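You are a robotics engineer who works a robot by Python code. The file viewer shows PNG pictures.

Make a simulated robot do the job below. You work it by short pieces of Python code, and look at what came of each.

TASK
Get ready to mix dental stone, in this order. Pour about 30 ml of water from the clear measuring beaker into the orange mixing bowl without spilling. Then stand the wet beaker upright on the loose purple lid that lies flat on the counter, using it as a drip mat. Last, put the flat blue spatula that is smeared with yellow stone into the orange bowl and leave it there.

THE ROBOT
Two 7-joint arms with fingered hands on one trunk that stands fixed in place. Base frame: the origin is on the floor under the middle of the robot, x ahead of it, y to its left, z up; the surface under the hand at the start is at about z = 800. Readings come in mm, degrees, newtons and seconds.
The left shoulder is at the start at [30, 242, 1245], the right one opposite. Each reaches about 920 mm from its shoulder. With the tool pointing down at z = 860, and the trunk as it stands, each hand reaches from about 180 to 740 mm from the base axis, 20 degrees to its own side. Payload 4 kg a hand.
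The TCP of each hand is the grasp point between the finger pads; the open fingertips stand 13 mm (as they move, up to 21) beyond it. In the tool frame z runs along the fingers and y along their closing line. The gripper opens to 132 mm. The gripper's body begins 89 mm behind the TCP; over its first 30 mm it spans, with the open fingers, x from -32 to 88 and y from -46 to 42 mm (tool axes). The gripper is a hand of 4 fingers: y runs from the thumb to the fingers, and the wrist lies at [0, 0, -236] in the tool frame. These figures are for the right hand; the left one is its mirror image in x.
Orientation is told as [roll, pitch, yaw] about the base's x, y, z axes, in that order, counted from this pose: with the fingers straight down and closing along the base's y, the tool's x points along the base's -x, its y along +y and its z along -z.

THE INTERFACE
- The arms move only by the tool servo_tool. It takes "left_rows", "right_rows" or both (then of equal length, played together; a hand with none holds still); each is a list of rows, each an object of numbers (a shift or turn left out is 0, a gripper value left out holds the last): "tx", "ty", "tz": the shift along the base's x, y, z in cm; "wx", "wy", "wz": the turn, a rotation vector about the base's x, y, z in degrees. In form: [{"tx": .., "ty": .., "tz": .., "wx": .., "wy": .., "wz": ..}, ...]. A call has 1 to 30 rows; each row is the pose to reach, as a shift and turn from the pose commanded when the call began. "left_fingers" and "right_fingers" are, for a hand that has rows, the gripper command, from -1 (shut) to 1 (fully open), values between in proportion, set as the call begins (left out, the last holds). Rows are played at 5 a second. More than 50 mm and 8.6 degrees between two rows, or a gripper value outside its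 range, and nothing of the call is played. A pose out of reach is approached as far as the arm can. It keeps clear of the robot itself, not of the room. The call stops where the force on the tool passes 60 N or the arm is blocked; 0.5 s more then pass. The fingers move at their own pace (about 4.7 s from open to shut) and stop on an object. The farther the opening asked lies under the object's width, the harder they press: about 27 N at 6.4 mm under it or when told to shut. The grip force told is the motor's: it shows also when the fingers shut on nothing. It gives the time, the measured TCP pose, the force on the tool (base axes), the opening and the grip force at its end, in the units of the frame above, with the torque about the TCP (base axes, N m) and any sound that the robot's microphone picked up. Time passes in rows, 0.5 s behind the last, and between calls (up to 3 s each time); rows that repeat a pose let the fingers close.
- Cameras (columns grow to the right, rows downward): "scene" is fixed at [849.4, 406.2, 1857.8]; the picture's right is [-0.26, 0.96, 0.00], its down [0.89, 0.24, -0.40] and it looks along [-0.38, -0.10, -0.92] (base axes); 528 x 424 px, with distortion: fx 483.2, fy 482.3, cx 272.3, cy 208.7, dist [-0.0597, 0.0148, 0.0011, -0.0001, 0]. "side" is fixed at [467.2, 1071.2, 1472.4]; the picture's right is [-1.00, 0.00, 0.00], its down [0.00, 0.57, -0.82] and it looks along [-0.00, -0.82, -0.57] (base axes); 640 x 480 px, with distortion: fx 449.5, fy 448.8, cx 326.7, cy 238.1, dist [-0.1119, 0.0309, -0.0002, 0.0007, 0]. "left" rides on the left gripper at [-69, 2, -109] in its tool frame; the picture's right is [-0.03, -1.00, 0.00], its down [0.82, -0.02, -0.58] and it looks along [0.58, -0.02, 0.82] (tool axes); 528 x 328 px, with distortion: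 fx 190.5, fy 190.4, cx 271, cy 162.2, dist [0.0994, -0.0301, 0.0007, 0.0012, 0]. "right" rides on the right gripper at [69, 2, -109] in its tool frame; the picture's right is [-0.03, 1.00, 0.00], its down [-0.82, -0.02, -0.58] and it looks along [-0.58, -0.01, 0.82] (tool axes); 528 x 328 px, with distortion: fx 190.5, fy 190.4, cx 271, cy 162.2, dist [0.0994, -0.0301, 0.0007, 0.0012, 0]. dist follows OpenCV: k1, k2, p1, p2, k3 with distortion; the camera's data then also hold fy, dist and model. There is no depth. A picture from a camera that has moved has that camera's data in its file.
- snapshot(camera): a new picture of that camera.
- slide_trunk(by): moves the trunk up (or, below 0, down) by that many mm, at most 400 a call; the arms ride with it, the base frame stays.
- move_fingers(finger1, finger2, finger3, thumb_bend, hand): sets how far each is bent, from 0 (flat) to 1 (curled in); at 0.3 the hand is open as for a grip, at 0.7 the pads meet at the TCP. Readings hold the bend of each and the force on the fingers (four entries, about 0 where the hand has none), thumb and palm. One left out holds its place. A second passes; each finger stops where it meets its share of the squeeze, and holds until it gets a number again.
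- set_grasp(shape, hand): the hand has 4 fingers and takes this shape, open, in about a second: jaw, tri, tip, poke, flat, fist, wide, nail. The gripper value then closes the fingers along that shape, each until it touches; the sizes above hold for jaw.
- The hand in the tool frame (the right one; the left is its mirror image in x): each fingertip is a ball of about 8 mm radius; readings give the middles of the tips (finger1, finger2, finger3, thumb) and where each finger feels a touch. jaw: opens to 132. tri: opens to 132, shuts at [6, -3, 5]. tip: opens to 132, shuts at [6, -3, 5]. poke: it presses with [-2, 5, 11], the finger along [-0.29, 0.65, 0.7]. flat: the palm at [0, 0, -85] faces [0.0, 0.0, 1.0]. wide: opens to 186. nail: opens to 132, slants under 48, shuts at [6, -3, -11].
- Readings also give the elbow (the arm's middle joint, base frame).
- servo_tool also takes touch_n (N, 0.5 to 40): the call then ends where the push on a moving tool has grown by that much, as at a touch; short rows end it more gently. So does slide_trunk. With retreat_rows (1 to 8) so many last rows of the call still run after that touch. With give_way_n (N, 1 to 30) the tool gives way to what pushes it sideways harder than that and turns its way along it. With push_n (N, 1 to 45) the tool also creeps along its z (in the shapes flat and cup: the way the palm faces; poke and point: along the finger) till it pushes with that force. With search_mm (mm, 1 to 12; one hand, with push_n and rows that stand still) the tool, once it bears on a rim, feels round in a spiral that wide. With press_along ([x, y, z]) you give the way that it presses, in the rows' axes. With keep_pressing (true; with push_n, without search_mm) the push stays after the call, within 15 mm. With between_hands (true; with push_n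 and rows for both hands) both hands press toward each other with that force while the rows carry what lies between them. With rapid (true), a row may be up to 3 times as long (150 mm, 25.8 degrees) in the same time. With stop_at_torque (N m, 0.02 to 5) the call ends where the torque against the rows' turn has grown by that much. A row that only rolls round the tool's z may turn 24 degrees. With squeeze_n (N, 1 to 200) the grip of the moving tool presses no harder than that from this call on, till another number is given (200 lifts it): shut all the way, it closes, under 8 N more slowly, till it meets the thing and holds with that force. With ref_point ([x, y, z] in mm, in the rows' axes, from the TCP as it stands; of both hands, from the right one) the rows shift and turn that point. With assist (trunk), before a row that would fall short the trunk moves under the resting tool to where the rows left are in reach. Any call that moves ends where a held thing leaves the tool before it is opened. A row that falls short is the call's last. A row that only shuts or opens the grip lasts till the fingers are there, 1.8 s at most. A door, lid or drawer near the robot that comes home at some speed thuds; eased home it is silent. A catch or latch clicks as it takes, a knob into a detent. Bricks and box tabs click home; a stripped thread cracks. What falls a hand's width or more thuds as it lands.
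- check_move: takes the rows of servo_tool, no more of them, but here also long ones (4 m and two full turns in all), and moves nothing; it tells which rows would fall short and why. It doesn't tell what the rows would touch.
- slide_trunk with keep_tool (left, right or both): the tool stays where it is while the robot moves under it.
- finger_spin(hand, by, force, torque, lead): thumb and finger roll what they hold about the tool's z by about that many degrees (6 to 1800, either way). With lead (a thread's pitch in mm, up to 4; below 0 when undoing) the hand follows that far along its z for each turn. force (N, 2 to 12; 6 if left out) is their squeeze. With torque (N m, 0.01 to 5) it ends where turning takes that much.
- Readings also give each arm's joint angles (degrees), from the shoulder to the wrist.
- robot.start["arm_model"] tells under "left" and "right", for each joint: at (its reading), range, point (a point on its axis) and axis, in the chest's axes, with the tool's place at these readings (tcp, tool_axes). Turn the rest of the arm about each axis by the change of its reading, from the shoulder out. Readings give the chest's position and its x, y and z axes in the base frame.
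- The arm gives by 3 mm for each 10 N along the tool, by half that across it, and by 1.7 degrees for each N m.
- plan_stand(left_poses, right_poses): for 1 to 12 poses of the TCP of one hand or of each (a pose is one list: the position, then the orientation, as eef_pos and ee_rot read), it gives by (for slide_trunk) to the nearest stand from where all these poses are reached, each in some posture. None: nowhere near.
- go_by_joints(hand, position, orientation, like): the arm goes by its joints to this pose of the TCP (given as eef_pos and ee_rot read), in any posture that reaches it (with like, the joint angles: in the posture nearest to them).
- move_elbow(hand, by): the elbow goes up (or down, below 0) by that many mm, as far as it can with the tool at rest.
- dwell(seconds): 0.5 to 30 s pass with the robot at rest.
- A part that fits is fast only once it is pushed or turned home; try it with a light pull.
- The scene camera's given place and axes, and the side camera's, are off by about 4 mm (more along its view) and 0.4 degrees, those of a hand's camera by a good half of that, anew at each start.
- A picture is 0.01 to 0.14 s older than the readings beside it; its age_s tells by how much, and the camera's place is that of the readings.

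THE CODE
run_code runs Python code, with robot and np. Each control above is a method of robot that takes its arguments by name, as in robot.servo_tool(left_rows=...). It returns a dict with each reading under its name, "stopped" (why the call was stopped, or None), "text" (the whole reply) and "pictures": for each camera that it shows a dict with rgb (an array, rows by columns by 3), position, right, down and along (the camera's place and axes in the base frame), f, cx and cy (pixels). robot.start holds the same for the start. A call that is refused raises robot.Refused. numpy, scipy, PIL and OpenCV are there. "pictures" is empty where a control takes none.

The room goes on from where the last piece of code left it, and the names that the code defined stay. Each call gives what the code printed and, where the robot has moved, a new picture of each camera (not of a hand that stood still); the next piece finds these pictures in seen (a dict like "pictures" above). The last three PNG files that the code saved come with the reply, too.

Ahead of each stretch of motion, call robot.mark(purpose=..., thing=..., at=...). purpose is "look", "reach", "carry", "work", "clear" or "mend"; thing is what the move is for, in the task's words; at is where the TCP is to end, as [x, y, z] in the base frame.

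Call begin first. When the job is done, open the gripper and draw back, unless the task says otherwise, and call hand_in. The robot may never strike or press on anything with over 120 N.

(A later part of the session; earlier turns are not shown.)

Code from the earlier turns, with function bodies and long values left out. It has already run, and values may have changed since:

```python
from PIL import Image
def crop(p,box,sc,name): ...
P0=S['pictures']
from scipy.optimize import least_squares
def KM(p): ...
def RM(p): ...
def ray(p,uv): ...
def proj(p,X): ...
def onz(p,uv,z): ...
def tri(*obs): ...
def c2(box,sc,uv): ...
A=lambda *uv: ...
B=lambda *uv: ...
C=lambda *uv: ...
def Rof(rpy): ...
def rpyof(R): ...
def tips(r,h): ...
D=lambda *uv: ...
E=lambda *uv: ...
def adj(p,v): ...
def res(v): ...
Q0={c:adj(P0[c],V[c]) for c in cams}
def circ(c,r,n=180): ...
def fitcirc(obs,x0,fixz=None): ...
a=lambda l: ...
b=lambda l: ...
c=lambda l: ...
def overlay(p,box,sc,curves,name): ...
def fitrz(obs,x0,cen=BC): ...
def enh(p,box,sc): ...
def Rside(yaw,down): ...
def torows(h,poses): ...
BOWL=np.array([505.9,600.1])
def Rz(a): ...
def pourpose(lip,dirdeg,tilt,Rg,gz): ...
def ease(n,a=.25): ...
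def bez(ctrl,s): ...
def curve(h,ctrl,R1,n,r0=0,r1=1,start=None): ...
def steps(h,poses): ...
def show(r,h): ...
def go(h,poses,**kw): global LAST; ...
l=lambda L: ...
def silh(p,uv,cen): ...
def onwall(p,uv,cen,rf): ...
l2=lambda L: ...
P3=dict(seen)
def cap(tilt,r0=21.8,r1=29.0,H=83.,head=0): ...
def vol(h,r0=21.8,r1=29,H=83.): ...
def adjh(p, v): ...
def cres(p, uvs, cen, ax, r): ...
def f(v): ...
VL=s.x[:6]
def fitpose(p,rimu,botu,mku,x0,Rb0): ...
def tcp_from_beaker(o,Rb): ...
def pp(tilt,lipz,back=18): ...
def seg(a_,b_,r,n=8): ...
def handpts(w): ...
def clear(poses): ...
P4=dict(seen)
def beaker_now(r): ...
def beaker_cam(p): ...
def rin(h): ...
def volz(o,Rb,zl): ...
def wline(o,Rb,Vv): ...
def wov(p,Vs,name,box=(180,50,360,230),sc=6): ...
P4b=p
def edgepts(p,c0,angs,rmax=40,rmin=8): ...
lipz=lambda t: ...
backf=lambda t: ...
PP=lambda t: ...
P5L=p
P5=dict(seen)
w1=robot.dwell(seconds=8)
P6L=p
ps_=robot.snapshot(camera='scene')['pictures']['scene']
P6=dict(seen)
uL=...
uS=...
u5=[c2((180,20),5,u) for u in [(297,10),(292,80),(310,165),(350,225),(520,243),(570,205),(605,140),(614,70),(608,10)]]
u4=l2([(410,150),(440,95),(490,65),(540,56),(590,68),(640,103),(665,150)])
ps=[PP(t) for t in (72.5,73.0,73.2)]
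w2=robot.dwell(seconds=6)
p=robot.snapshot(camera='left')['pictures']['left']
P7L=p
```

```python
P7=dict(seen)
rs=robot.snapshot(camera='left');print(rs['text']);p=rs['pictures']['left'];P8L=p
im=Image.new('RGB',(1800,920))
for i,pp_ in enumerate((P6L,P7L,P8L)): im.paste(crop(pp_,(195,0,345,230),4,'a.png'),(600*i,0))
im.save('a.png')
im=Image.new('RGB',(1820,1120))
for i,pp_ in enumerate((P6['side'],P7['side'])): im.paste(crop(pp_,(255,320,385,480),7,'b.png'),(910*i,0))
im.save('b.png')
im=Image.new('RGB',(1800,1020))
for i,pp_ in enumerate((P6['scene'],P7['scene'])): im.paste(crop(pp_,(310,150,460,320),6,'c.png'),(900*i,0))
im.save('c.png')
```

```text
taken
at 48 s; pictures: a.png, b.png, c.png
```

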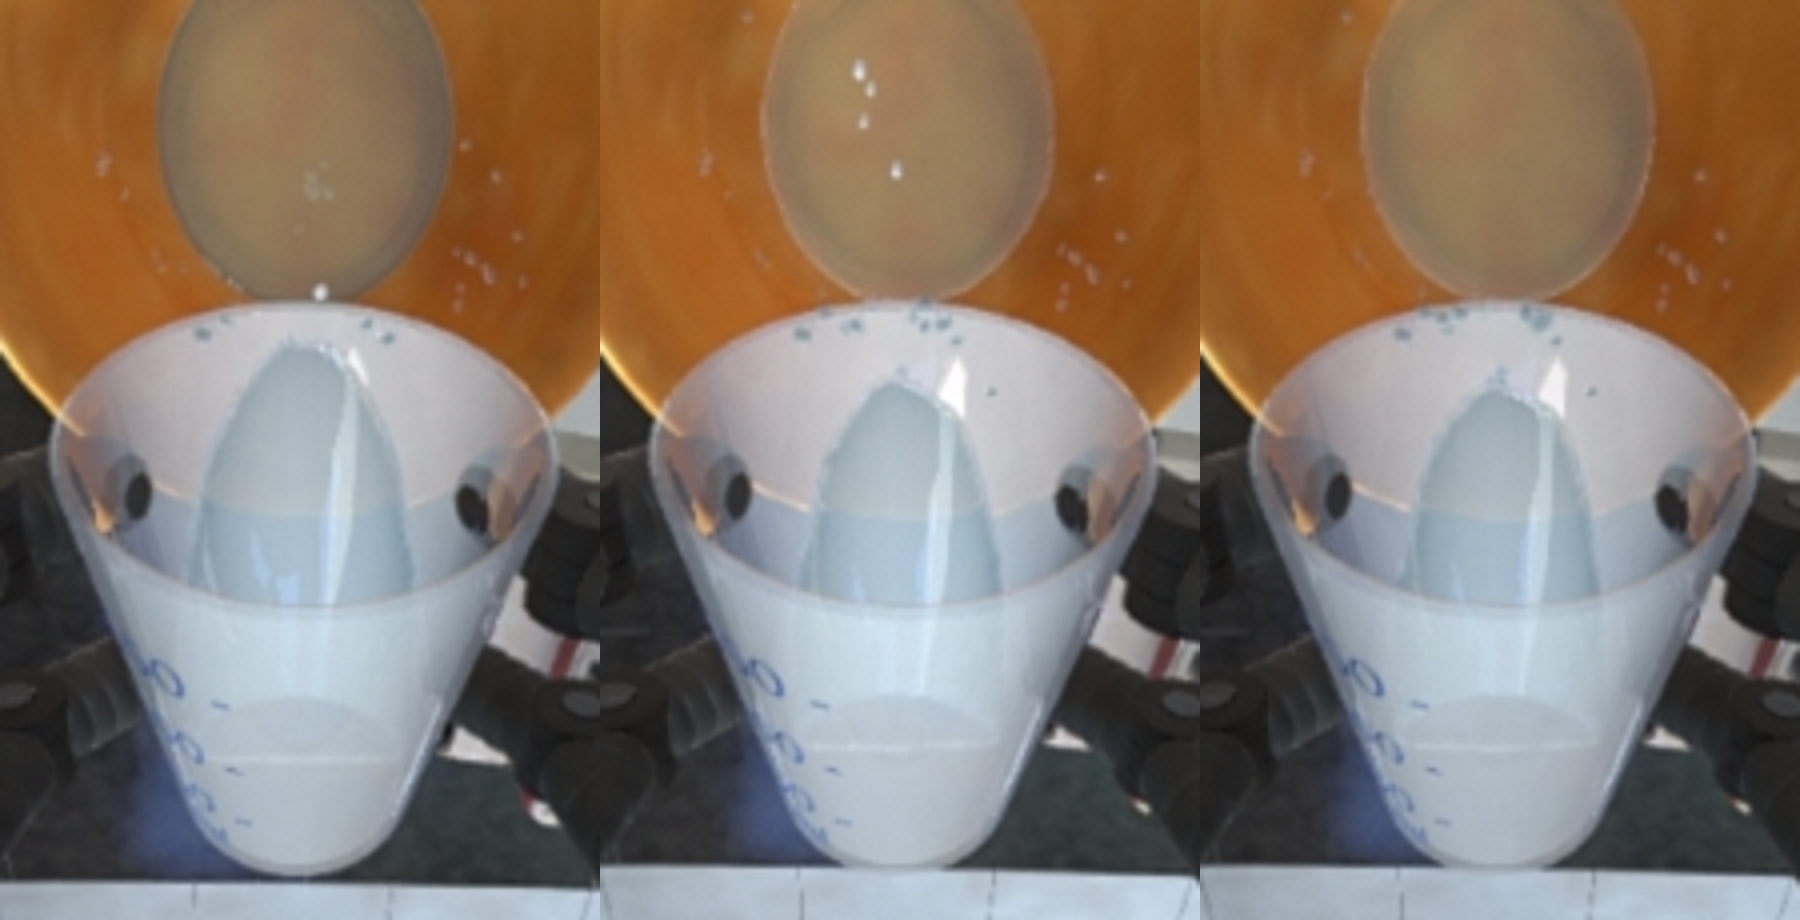

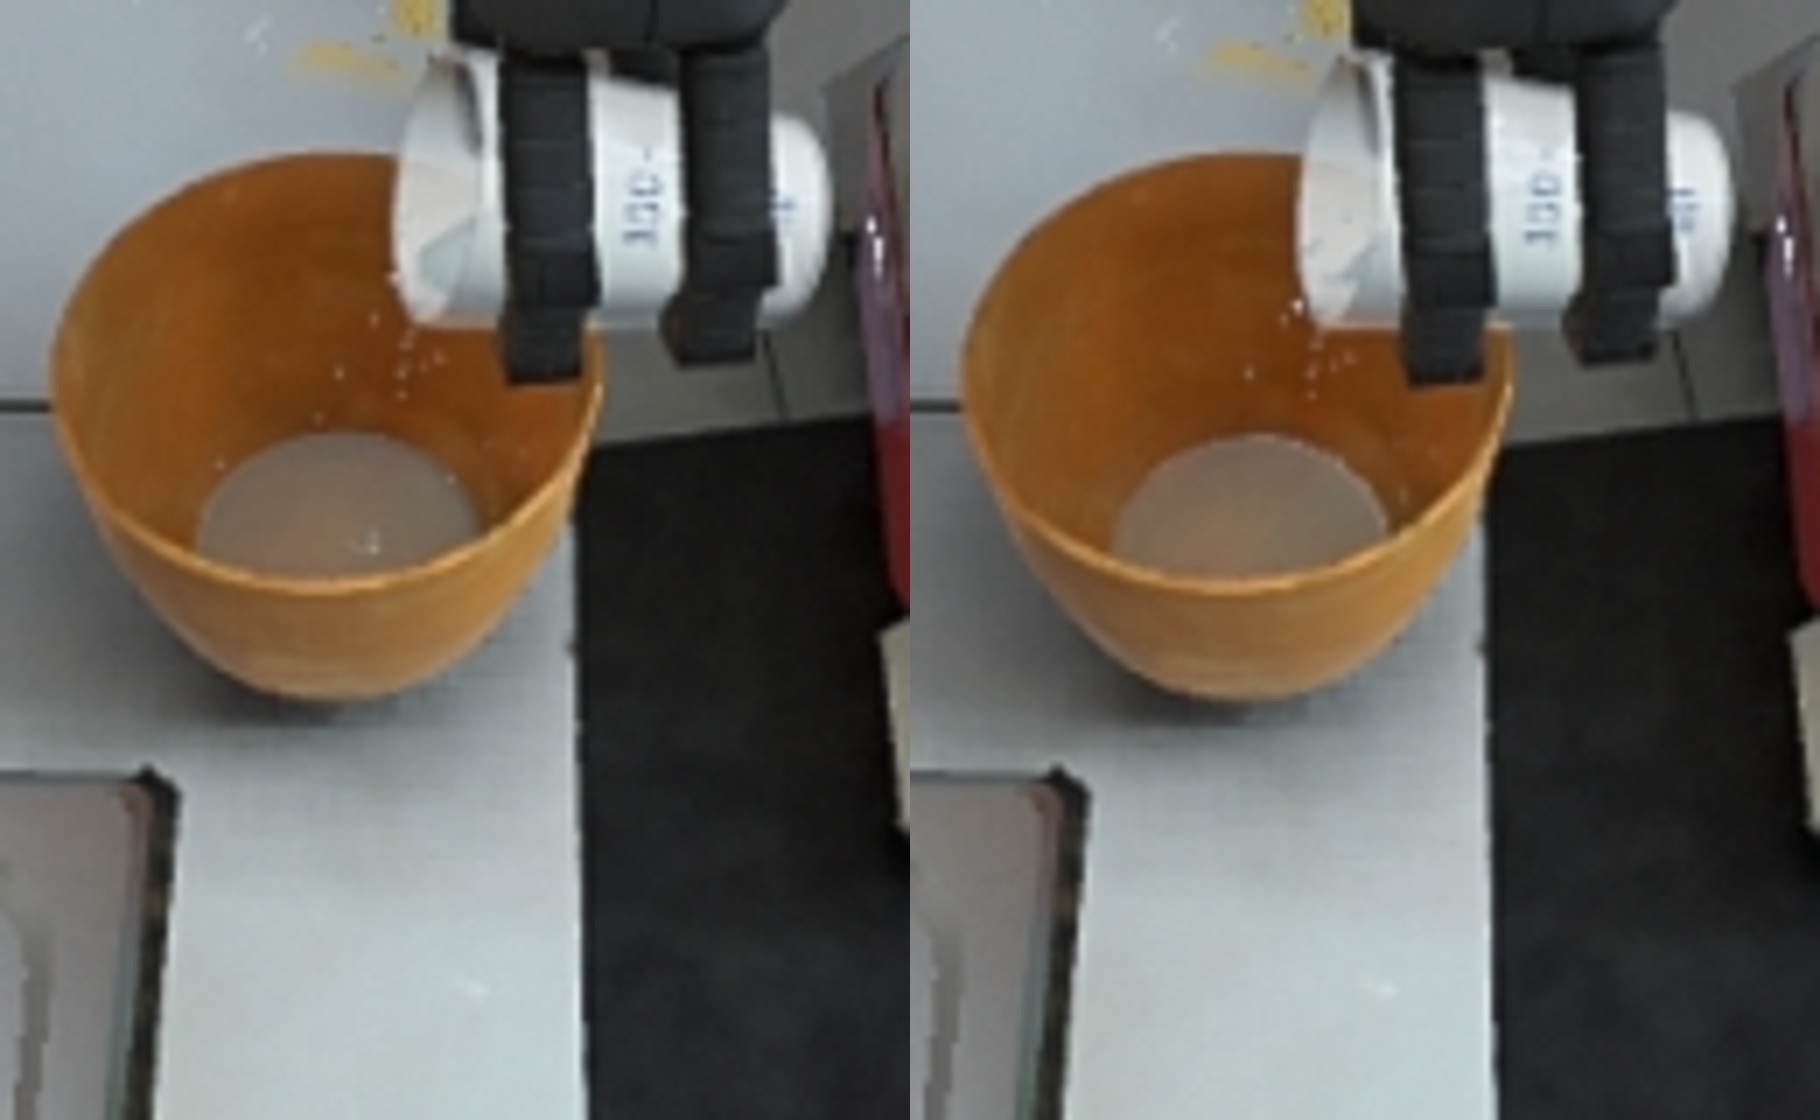

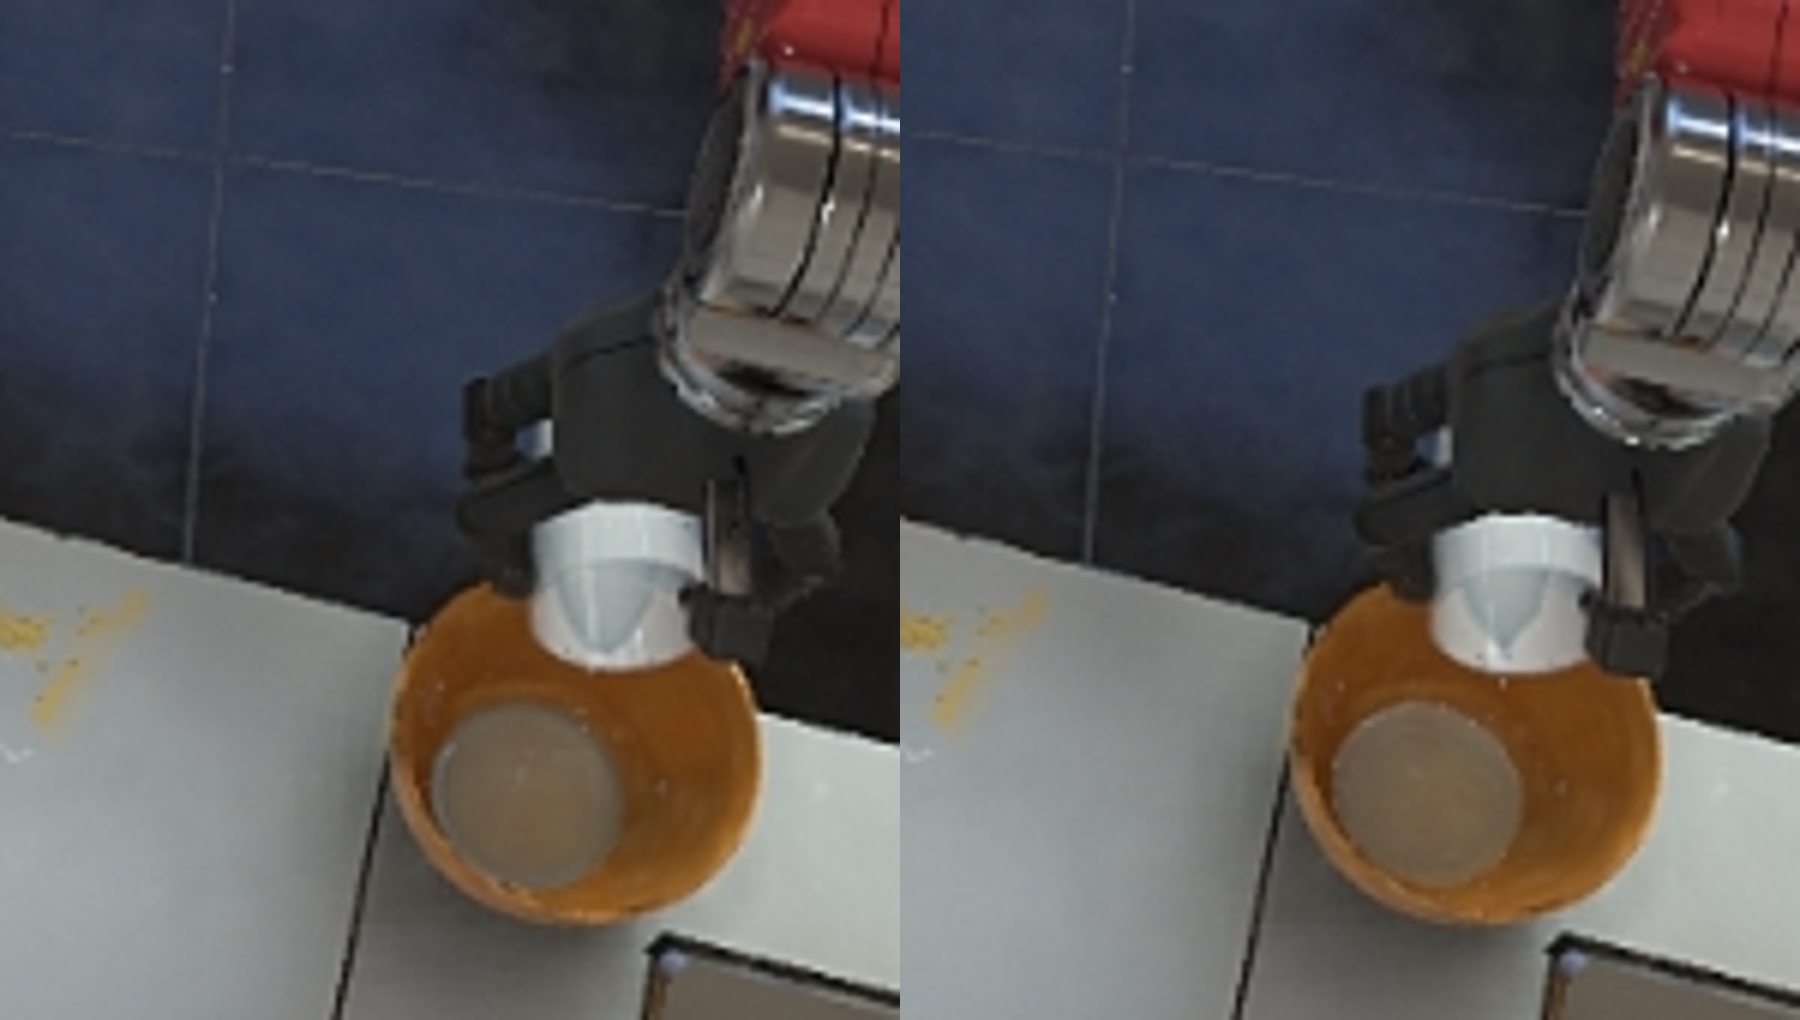

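```python
up=tcp_from_beaker([497,588,932],np.eye(3))
ts=73.2*(1-ease(15));p50=PP(50)[0];ps=[]
for t in ts:
    if t>=50: ps.append(PP(t))
    else:
        s_=(50-t)/50;ps.append((bez([p50,p50+[0,0,25],up[0]+[-25,3,0],up[0]],np.array([s_]))[0],PP(t)[1]))
print(steps('left',ps));clear(ps)
robot.mark(purpose='work',thing='end the pour: right the clear measuring beaker',at=list(map(float,up[0])))
r8=go('left',ps)
```

```text
(np.float64(11.343058657126603), np.float64(6.506666666666686))
[448.8 591.6 924.5] tilt 72 beaker-bowl 14 hand-bowl 26 beaker-tub 243 low 893
[447.9 591.4 924.6] tilt 70 beaker-bowl 13 hand-bowl 26 beaker-tub 244 low 891
[446.5 591.2 924.7] tilt 65 beaker-bowl 13 hand-bowl 26 beaker-tub 245 low 889
[445.1 591.  926. ] tilt 59 beaker-bowl 13 hand-bowl 26 beaker-tub 246 low 886
[444.1 590.9 929.3] tilt 53 beaker-bowl 13 hand-bowl 27 beaker-tub 247 low 887
[444.4 590.9 936.3] tilt 46 beaker-bowl 16 hand-bowl 31 beaker-tub 247 low 891
[447.7 590.9 945.6] tilt 40 beaker-bowl 16 hand-bowl 37 beaker-tub 244 low 898
[453.5 590.8 954.4] tilt 33 beaker-bowl 19 hand-bowl 43 beaker-tub 239 low 905
[461.2 590.7 962.2] tilt 27 beaker-bowl 29 hand-bowl 49 beaker-tub 234 low 912
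[470.4 590.5 968.8] tilt 20 beaker-bowl 38 hand-bowl 55 beaker-tub 228 low 919
[480.5 590.  974. ] tilt 14 beaker-bowl 45 hand-bowl 61 beaker-tub 222 low 924
[490.1 589.4 977.2] tilt 8 beaker-bowl 49 hand-bowl 65 beaker-tub 216 low 928
[497.  588.8 978.5] tilt 3 beaker-bowl 51 hand-bowl 66 beaker-tub 212 low 931
[501.  588.4 978.8] tilt 1 beaker-bowl 52 hand-bowl 66 beaker-tub 210 low 932
[502.3 588.2 978.8] tilt 0 beaker-bowl 52 hand-bowl 66 beaker-tub 209 low 932
stopped None t 51.1
left_eef_pos: [502.7, 588.2, 979.2]
left_ee_rot: [0.5, -74.0, 7.2]
left_ft_force: [0.3, 0.8, -0.9]
left_wrist_torque: [0.0, -0.02, 0.02]
left_width: 47.3
left_gripper_force: 10.3
left_shape: jaw
left_bend: [0.55, 0.56, 0.56, 0.56]
left_finger forces: [7.4, 10.0, 8.5, 0.1, 9.1, 0.0]
left_fingertips: [[-18.2, 32.5, 5.4], [17.3, 32.2, 4.7], [17.8, -30.0, 5.0], [-18.1, -31.2, 5.7]]
left_touch: [[-18.5, 28.0, 3.3], [18.2, 25.6, 5.0], [18.1, -25.1, 4.4], [-17.5, -28.1, -1.9]]
left_joint angles: [-16.5, 37.4, 31.9, 108.8, -129.0, 32.2, -98.1]
left_elbow: [-33.5, 468.3, 976.5]
left joints allow a turn about the tool's z of: [130.0, -350.0]
trunk travel left (down, up): [-471.0, 285.0]
chest position: [11.5, -0.1, 1243.4]
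cmd [502.3 588.2 978.8] [  0.2 -73.7   7.7]
at 51 s; pictures: scene, left, side
```

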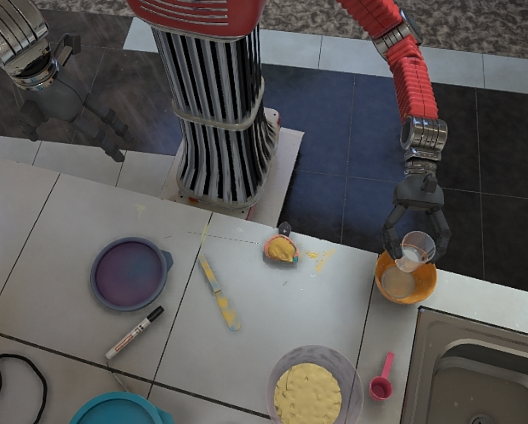

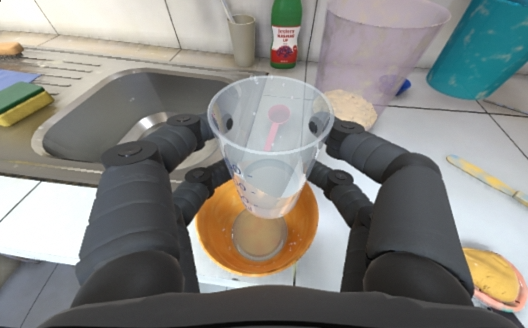

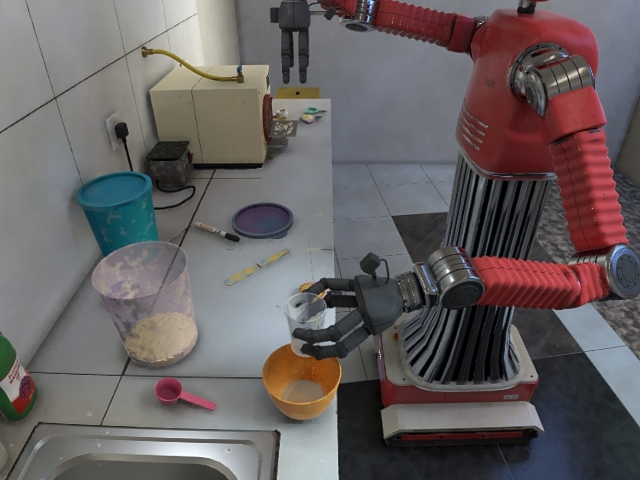

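```python
P9=dict(seen)
p=robot.snapshot(camera='left')['pictures']['left'];P9L=p
enh(p,(225,130,315,225),11).save('a.png');wov(p,(15,20,25),'b.png',(225,130,315,225),11)
crop(P9['side'],(250,270,370,425),7,'c.png')
```

```text
tilt 0.28969579148153507 lip [ 527.4  592.2 1016.4]
at 51 s; pictures: a.png, b.png, c.png
```

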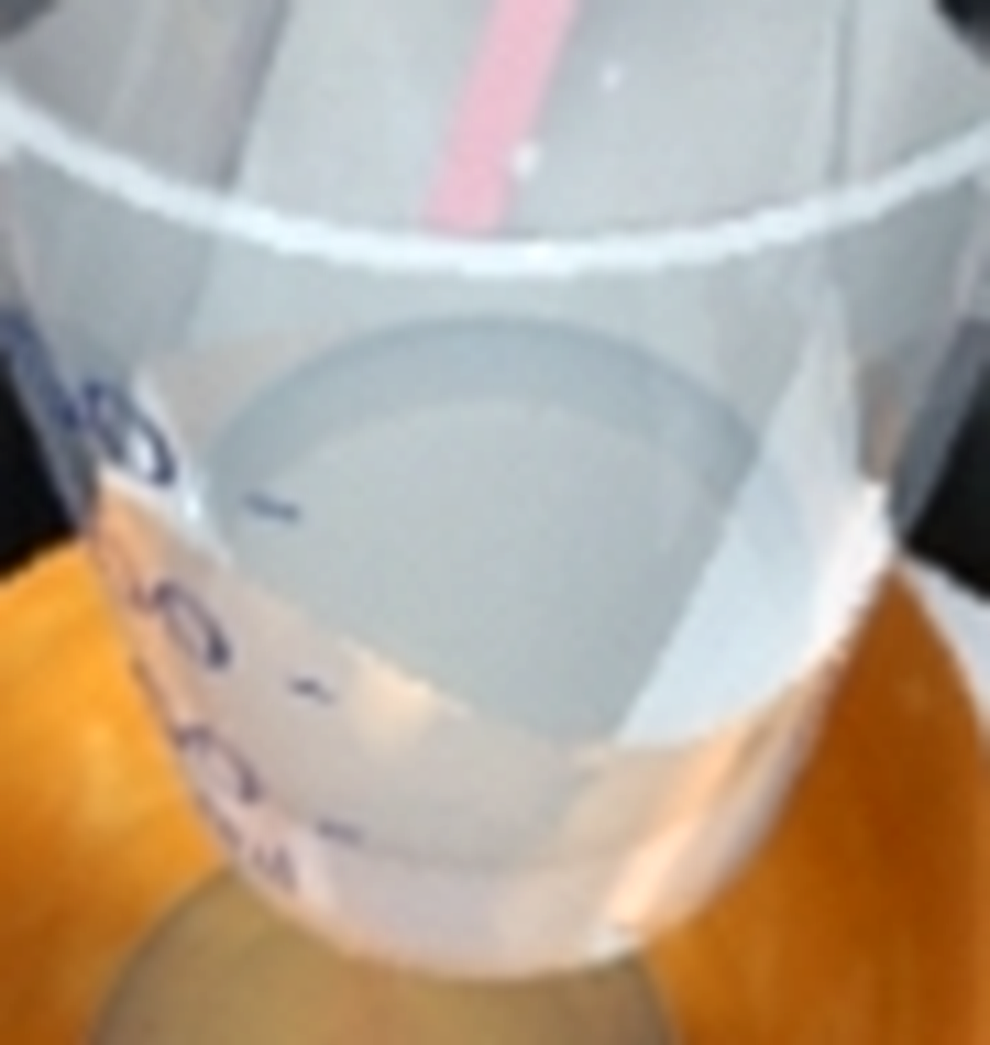

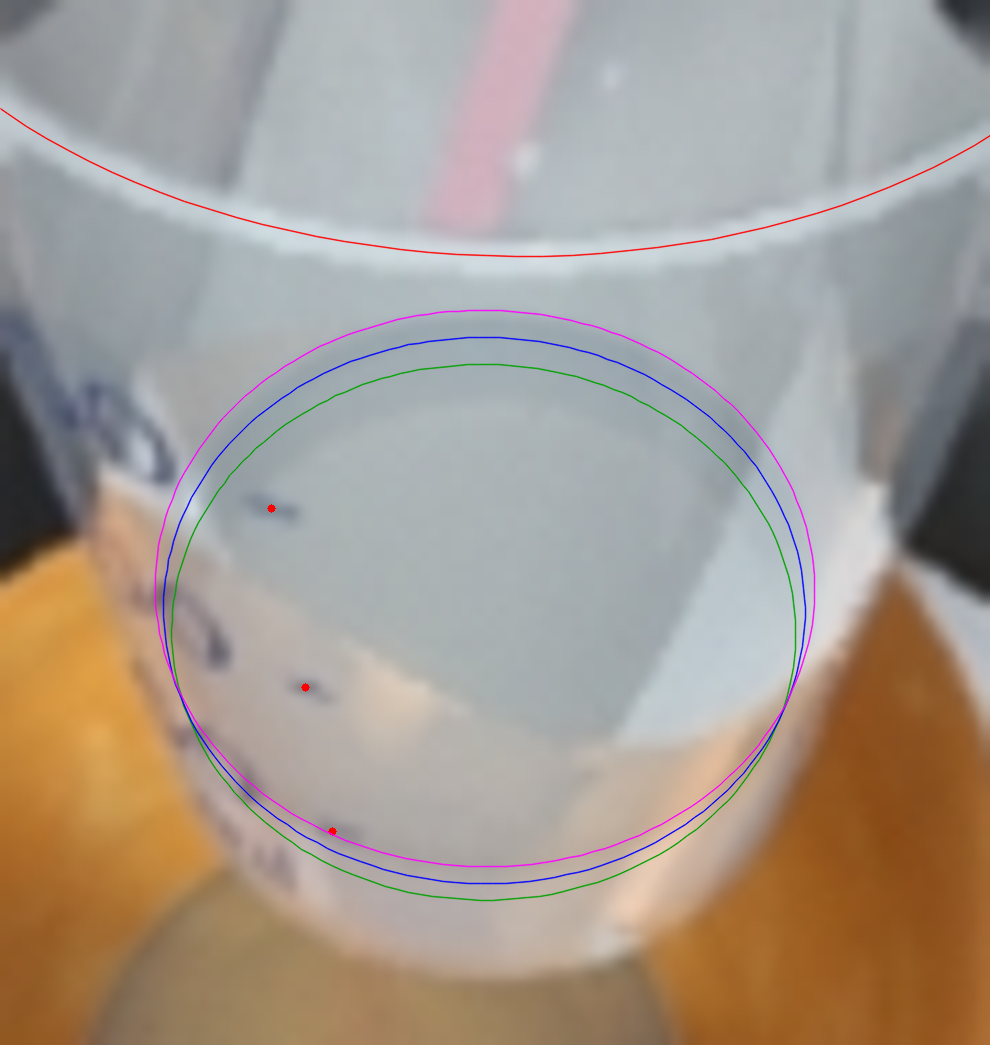

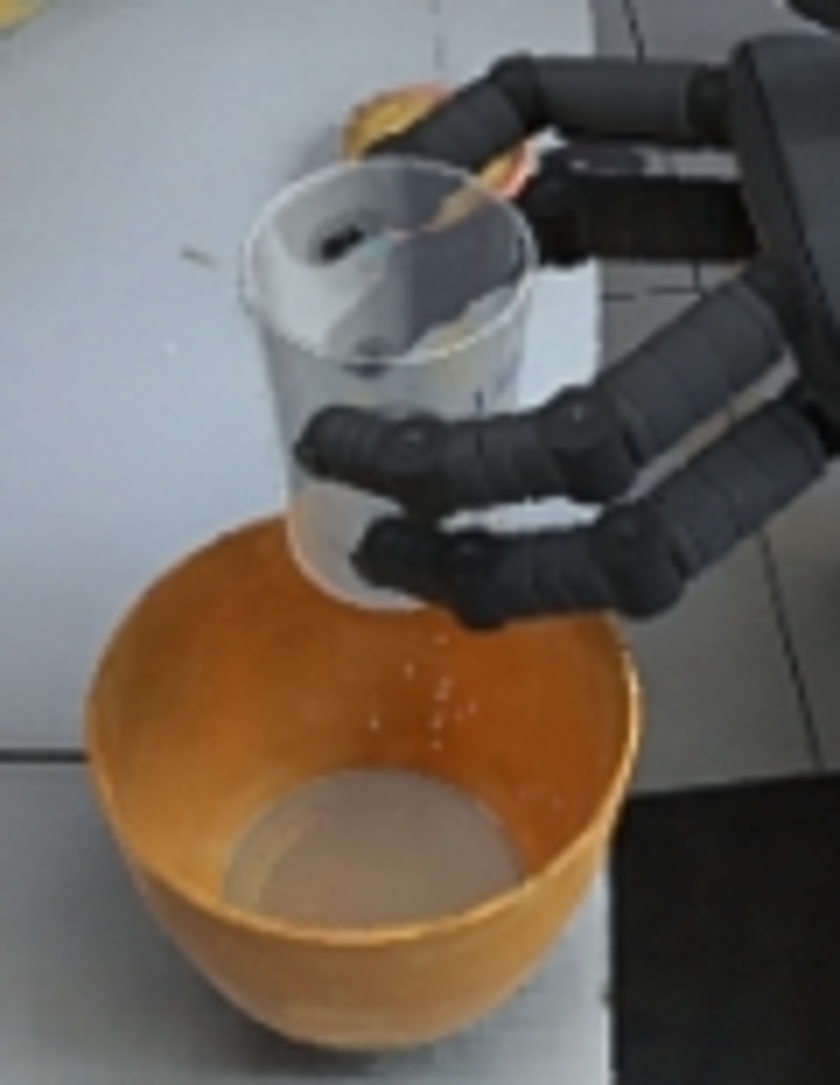

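```python
def fitV(p,uvs,V0):
    q,o,Rb=beaker_cam(p)
    def f(v):
        X=(onz(q,uvs,o[2]+v[0])-o)@Rb;return np.hypot(X[:,0],X[:,1])-v[1]
    s=least_squares(f,[20,23]);return s.x.round(2).tolist(),round(volz(o,Rb,o[2]+s.x[0]),1),round(float(np.sqrt(np.mean(s.fun**2))),2)
k=lambda L:[c2((225,130),11,u) for u in L]
print(fitV(P9L,k([(490,314),(400,326),(300,375),(220,450),(600,333),(690,385),(750,447),(490,873),(400,858),(570,862)]),24))
print(fitV(P3['left'],k([(490,177),(390,187),(600,196),(250,243),(160,335),(760,280),(830,370),(862,480),(490,773),(620,755),(730,705),(380,762)]),50))
im=Image.new('RGB',(1800,900))
im.paste(crop(P9L,(215,190,305,280),10,'a.png'),(0,0));im.paste(crop(P9['scene'],(372,255,432,315),15,'a.png'),(900,0));im.save('a.png')
uD=[c2((250,270),7,u) for u in [(225,895),(235,850),(275,800),(330,774),(380,769),(440,782),(495,820),(522,870)]]
print('side now',fitrz([(Q0['side'],uD)],[812,36],np.array([507,600.3])))
uD6=[c2((255,325),10,u) for u in [(280,725),(295,670),(350,605),(420,573),(490,565),(570,580),(650,635),(685,700)]]
print('side before',fitrz([(Q0['side'],uD6)],[812,36],np.array([507,600.3])))
uD0=[B(*u) for u in [(535,848),(550,815),(585,792),(625,785),(665,795),(698,825)]]
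print('floor',fitrz([(Q0['side'],uD0)],[804,28],np.array([507,600.3])))
```

```text
([16.9, 22.8], 23.3, 0.45)
([31.79, 24.11], 49.5, 0.15)
side now (array([815.9,  36.6]), 0.36)
side before (array([813.2,  35.2]), 0.36)
floor (array([804.4,  29.6]), 0.55)
at 51 s; pictures: a.png
```

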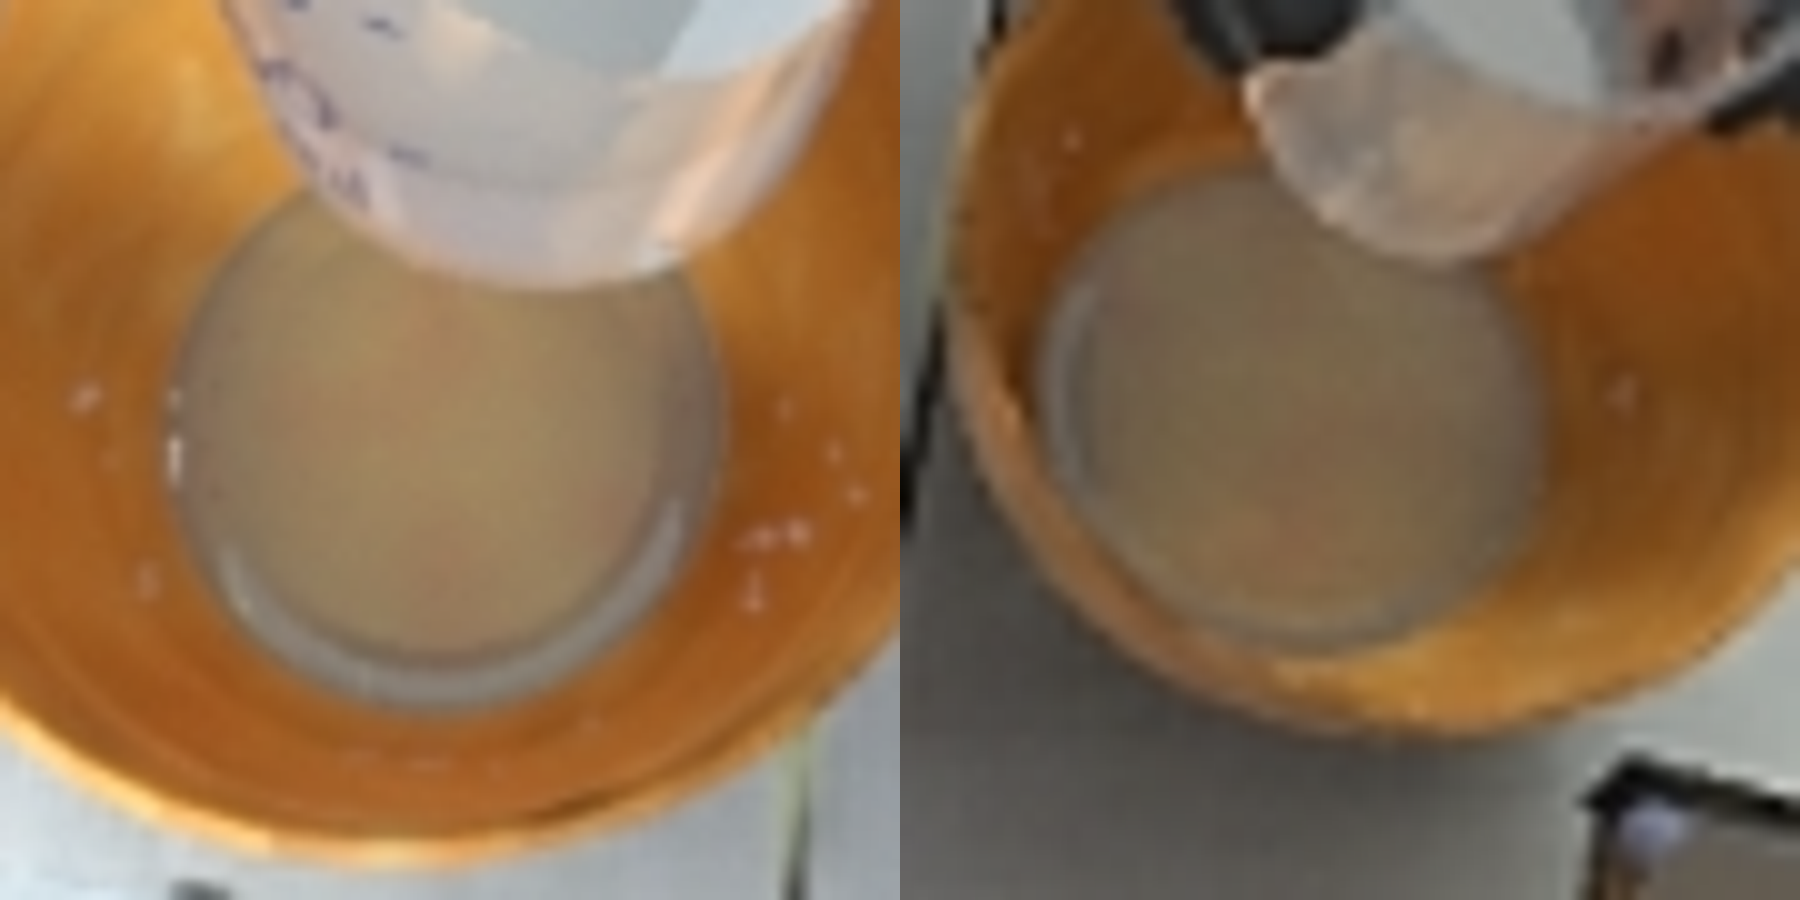

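```python
uL9=[c2((215,190),10,u) for u in [(300,195),(230,265),(180,360),(165,450),(185,550),(250,645),(340,700),(440,717),(540,697),(630,640),(700,545),(728,430),(715,320),(690,265)]]
uS9=[c2((372,255),15,(u[0]-900,u[1])) for u in [(1260,165),(1170,185),(1090,245),(1045,330),(1037,420),(1470,265),(1525,340),(1545,430),(1525,530),(1460,605),(1380,648),(1300,657)]]
q9=adjh(P9L,VL)
print('pool',fitcirc([(q9,uL9),(Q0['scene'],uS9),(Q0['side'],uD)],[506,600,815,35]))
print('pool before',fitcirc([(adjh(P6L,VL),uL),(Q0['scene'],uS),(Q0['side'],uD6)],[506,600,815,35]))
print('floor',fitcirc([(adjh(P4['left'],VL),u4),(Q0['side'],uD0)],[506,600,805,30]))
im=Image.new('RGB',(1800,1500))
im.paste(enh(P0['scene'],(378,260,422,300),18),(0,0));im.paste(enh(P0['side'],(278,375,325,402),18),(900,0));im.paste(enh(P4b,(225,30,315,76),9),(900,520))
im.paste(enh(P5['scene'],(378,260,422,300),18),(0,750));im.paste(enh(P5['side'],(278,375,325,402),18),(900,980));im.save('a.png')
```

```text
pool (array([507.1, 600. , 813.7,  37.5]), 0.55)
pool before (array([507.7, 600.5, 812.3,  35.8]), 0.72)
floor (array([506.4, 602.8, 807.6,  29.8]), 0.46)
at 51 s; pictures: a.png
```

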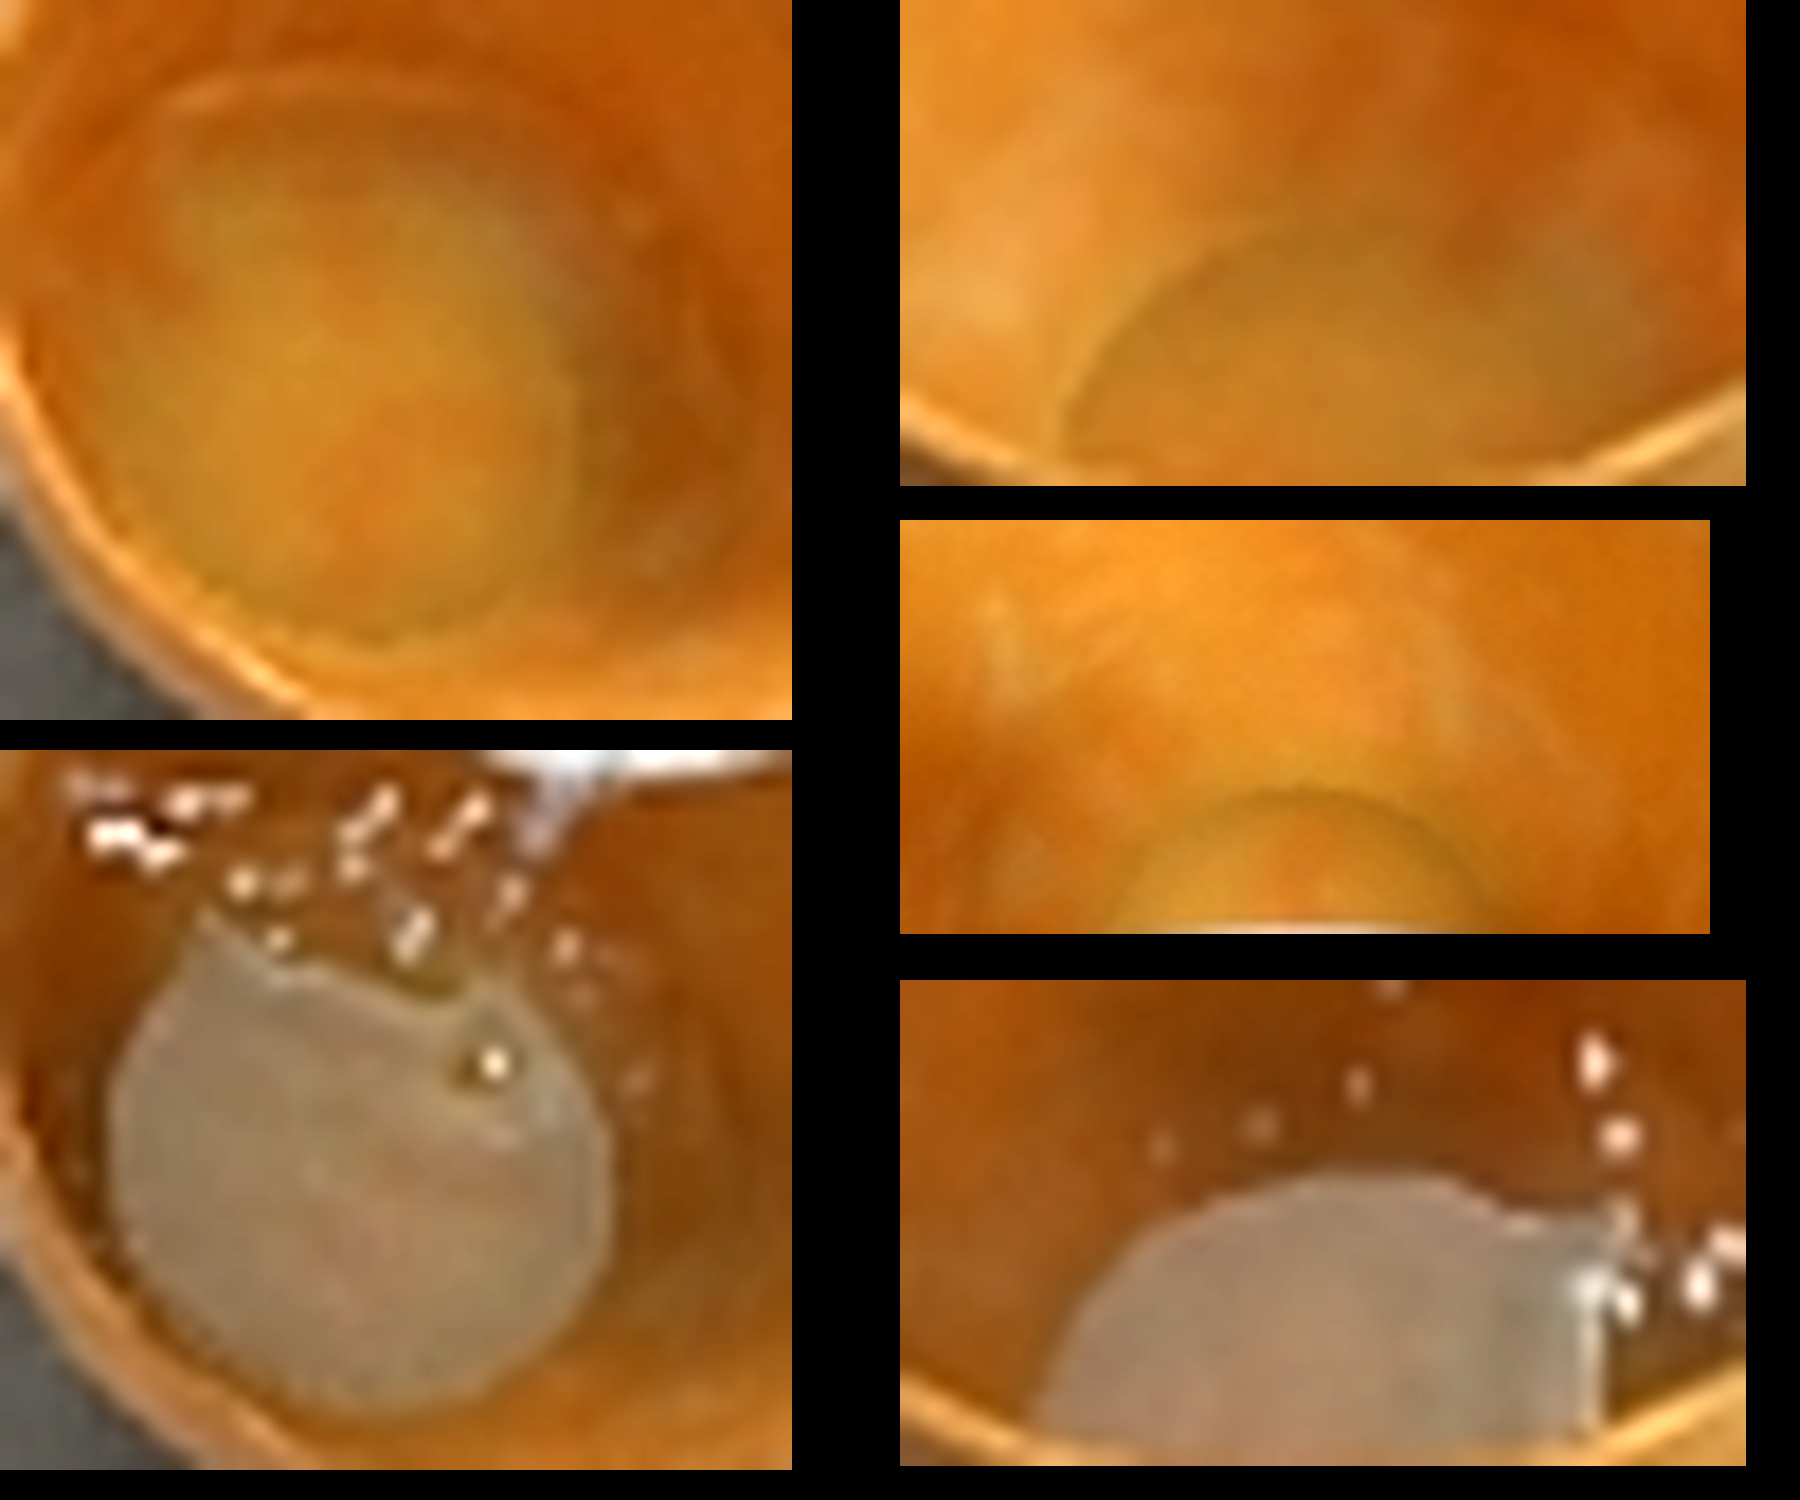

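```python
def tiltpath(ts):
    out=[]
    for t in ts:
        if t>=50: out.append(PP(t))
        else: out.append((bez([p50,p50+[0,0,25],up[0]+[-25,3,0],up[0]],np.array([(50-t)/50]))[0],PP(t)[1]))
    return out
ts=[1.5,5,10,16,22.5,29,35.5,42,48,53.5,58.5,62.5,66,68.5,70.5,72,73.2,74.1,74.7,75]
ps=tiltpath(ts);print(steps('left',ps))
robot.mark(purpose='work',thing='pour the last 4 ml of water into the orange mixing bowl',at=list(map(float,ps[-1][0])))
r=go('left',ps)
robot.dwell(seconds=3.5)
p=robot.snapshot(camera='left')['pictures']['left'];wov(p,(10,15,20),'c.png',(180,0,360,230),4)
ps=tiltpath(75*(1-ease(15)))
robot.mark(purpose='work',thing='end the pour: right the clear measuring beaker',at=list(map(float,up[0])))
r10=go('left',ps)
```

```text
(np.float64(11.359820365401946), np.float64(6.500000000000002))
stopped None t 55.3
left_eef_pos: [450.3, 592.8, 926.5]
left_ee_rot: [-0.2, 1.2, 8.2]
left_ft_force: [-0.5, 0.8, -0.2]
left_wrist_torque: [-0.04, -0.04, -0.01]
left_width: 47.3
left_gripper_force: 10.3
left_shape: jaw
left_bend: [0.55, 0.56, 0.56, 0.56]
left_finger forces: [7.6, 10.0, 8.5, 0.0, 9.1, 0.0]
left_fingertips: [[-18.2, 32.5, 5.4], [17.3, 32.2, 4.7], [17.8, -30.0, 5.0], [-18.1, -31.2, 5.7]]
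left_touch: [[-17.9, 27.7, 3.2], [18.2, 25.1, 4.3], [18.4, -25.6, 4.7], [-17.7, -28.1, -1.9]]
left_joint angles: [29.9, 64.0, -14.3, 81.3, -115.0, 102.1, -83.5]
left_elbow: [132.1, 558.3, 1113.5]
left joints allow a turn about the tool's z of: [90.0, -260.0]
trunk travel left (down, up): [-471.0, 285.0]
chest position: [11.6, -0.1, 1243.2]
cmd [449.8 591.7 924.7] [-0.1  1.3  7.9]
tilt 74.91118472205565 lip [492.3 598.6 911.4]
stopped None t 62.1
left_eef_pos: [501.6, 588.7, 981.0]
left_ee_rot: [0.4, -73.6, 7.4]
left_ft_force: [-0.3, 0.1, -1.0]
left_wrist_torque: [0.01, 0.02, -0.01]
left_width: 47.3
left_gripper_force: 10.4
left_shape: jaw
left_bend: [0.55, 0.56, 0.56, 0.56]
left_finger forces: [7.6, 10.0, 8.6, 0.0, 9.2, 0.0]
left_fingertips: [[-18.2, 32.5, 5.4], [17.3, 32.2, 4.7], [17.8, -30.0, 5.0], [-18.1, -31.2, 5.7]]
left_touch: [[-18.0, 27.5, 3.4], [17.6, 25.7, 5.8], [18.0, -25.1, 4.9], [-19.0, -27.6, -1.9]]
left_joint angles: [-16.4, 37.6, 32.1, 108.8, -128.9, 32.7, -97.9]
left_elbow: [-34.5, 469.4, 980.7]
left joints allow a turn about the tool's z of: [130.0, -350.0]
trunk travel left (down, up): [-471.0, 285.0]
chest position: [11.9, -0.2, 1243.9]
cmd [502.3 588.2 978.8] [  0.2 -73.7   7.7]
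at 62 s; pictures: scene, side, c.png
```

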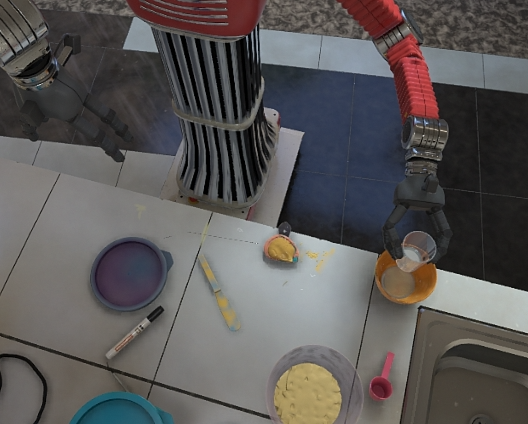

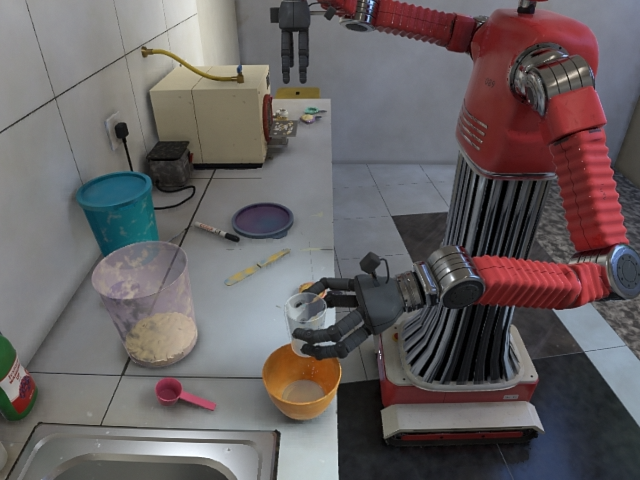

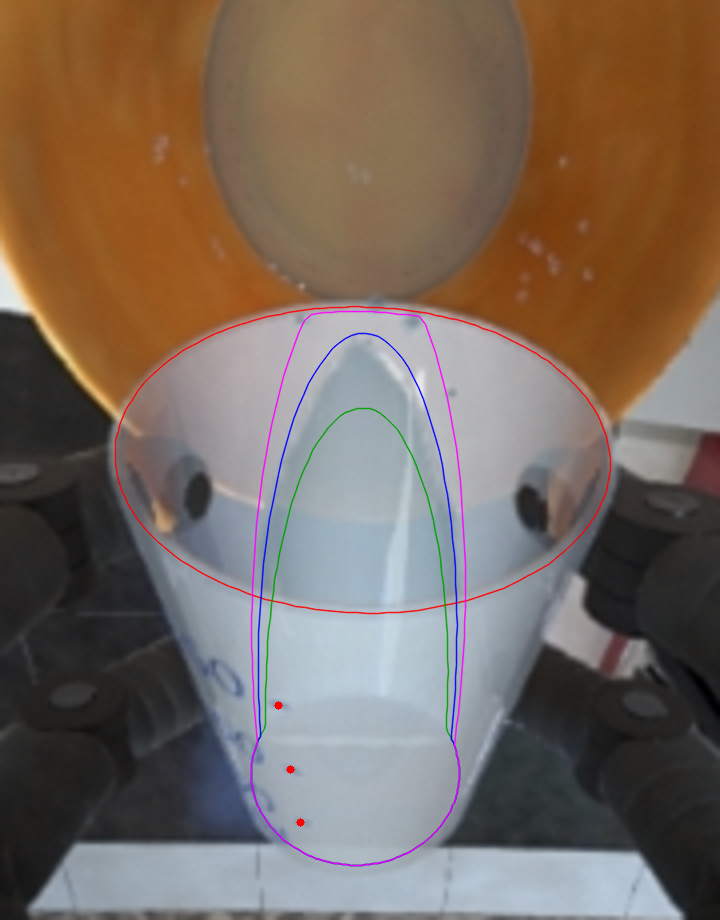

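```python
P10=dict(seen)
p=robot.snapshot(camera='left')['pictures']['left'];P10L=p
enh(p,(225,130,315,225),11).save('a.png');wov(p,(15,20,25),'b.png',(225,130,315,225),11)
crop(p,(170,160,350,300),6,'c.png')
```

```text
tilt 0.05387621790195996 lip [ 526.5  593.3 1018.2]
at 62 s; pictures: a.png, b.png, c.png
```

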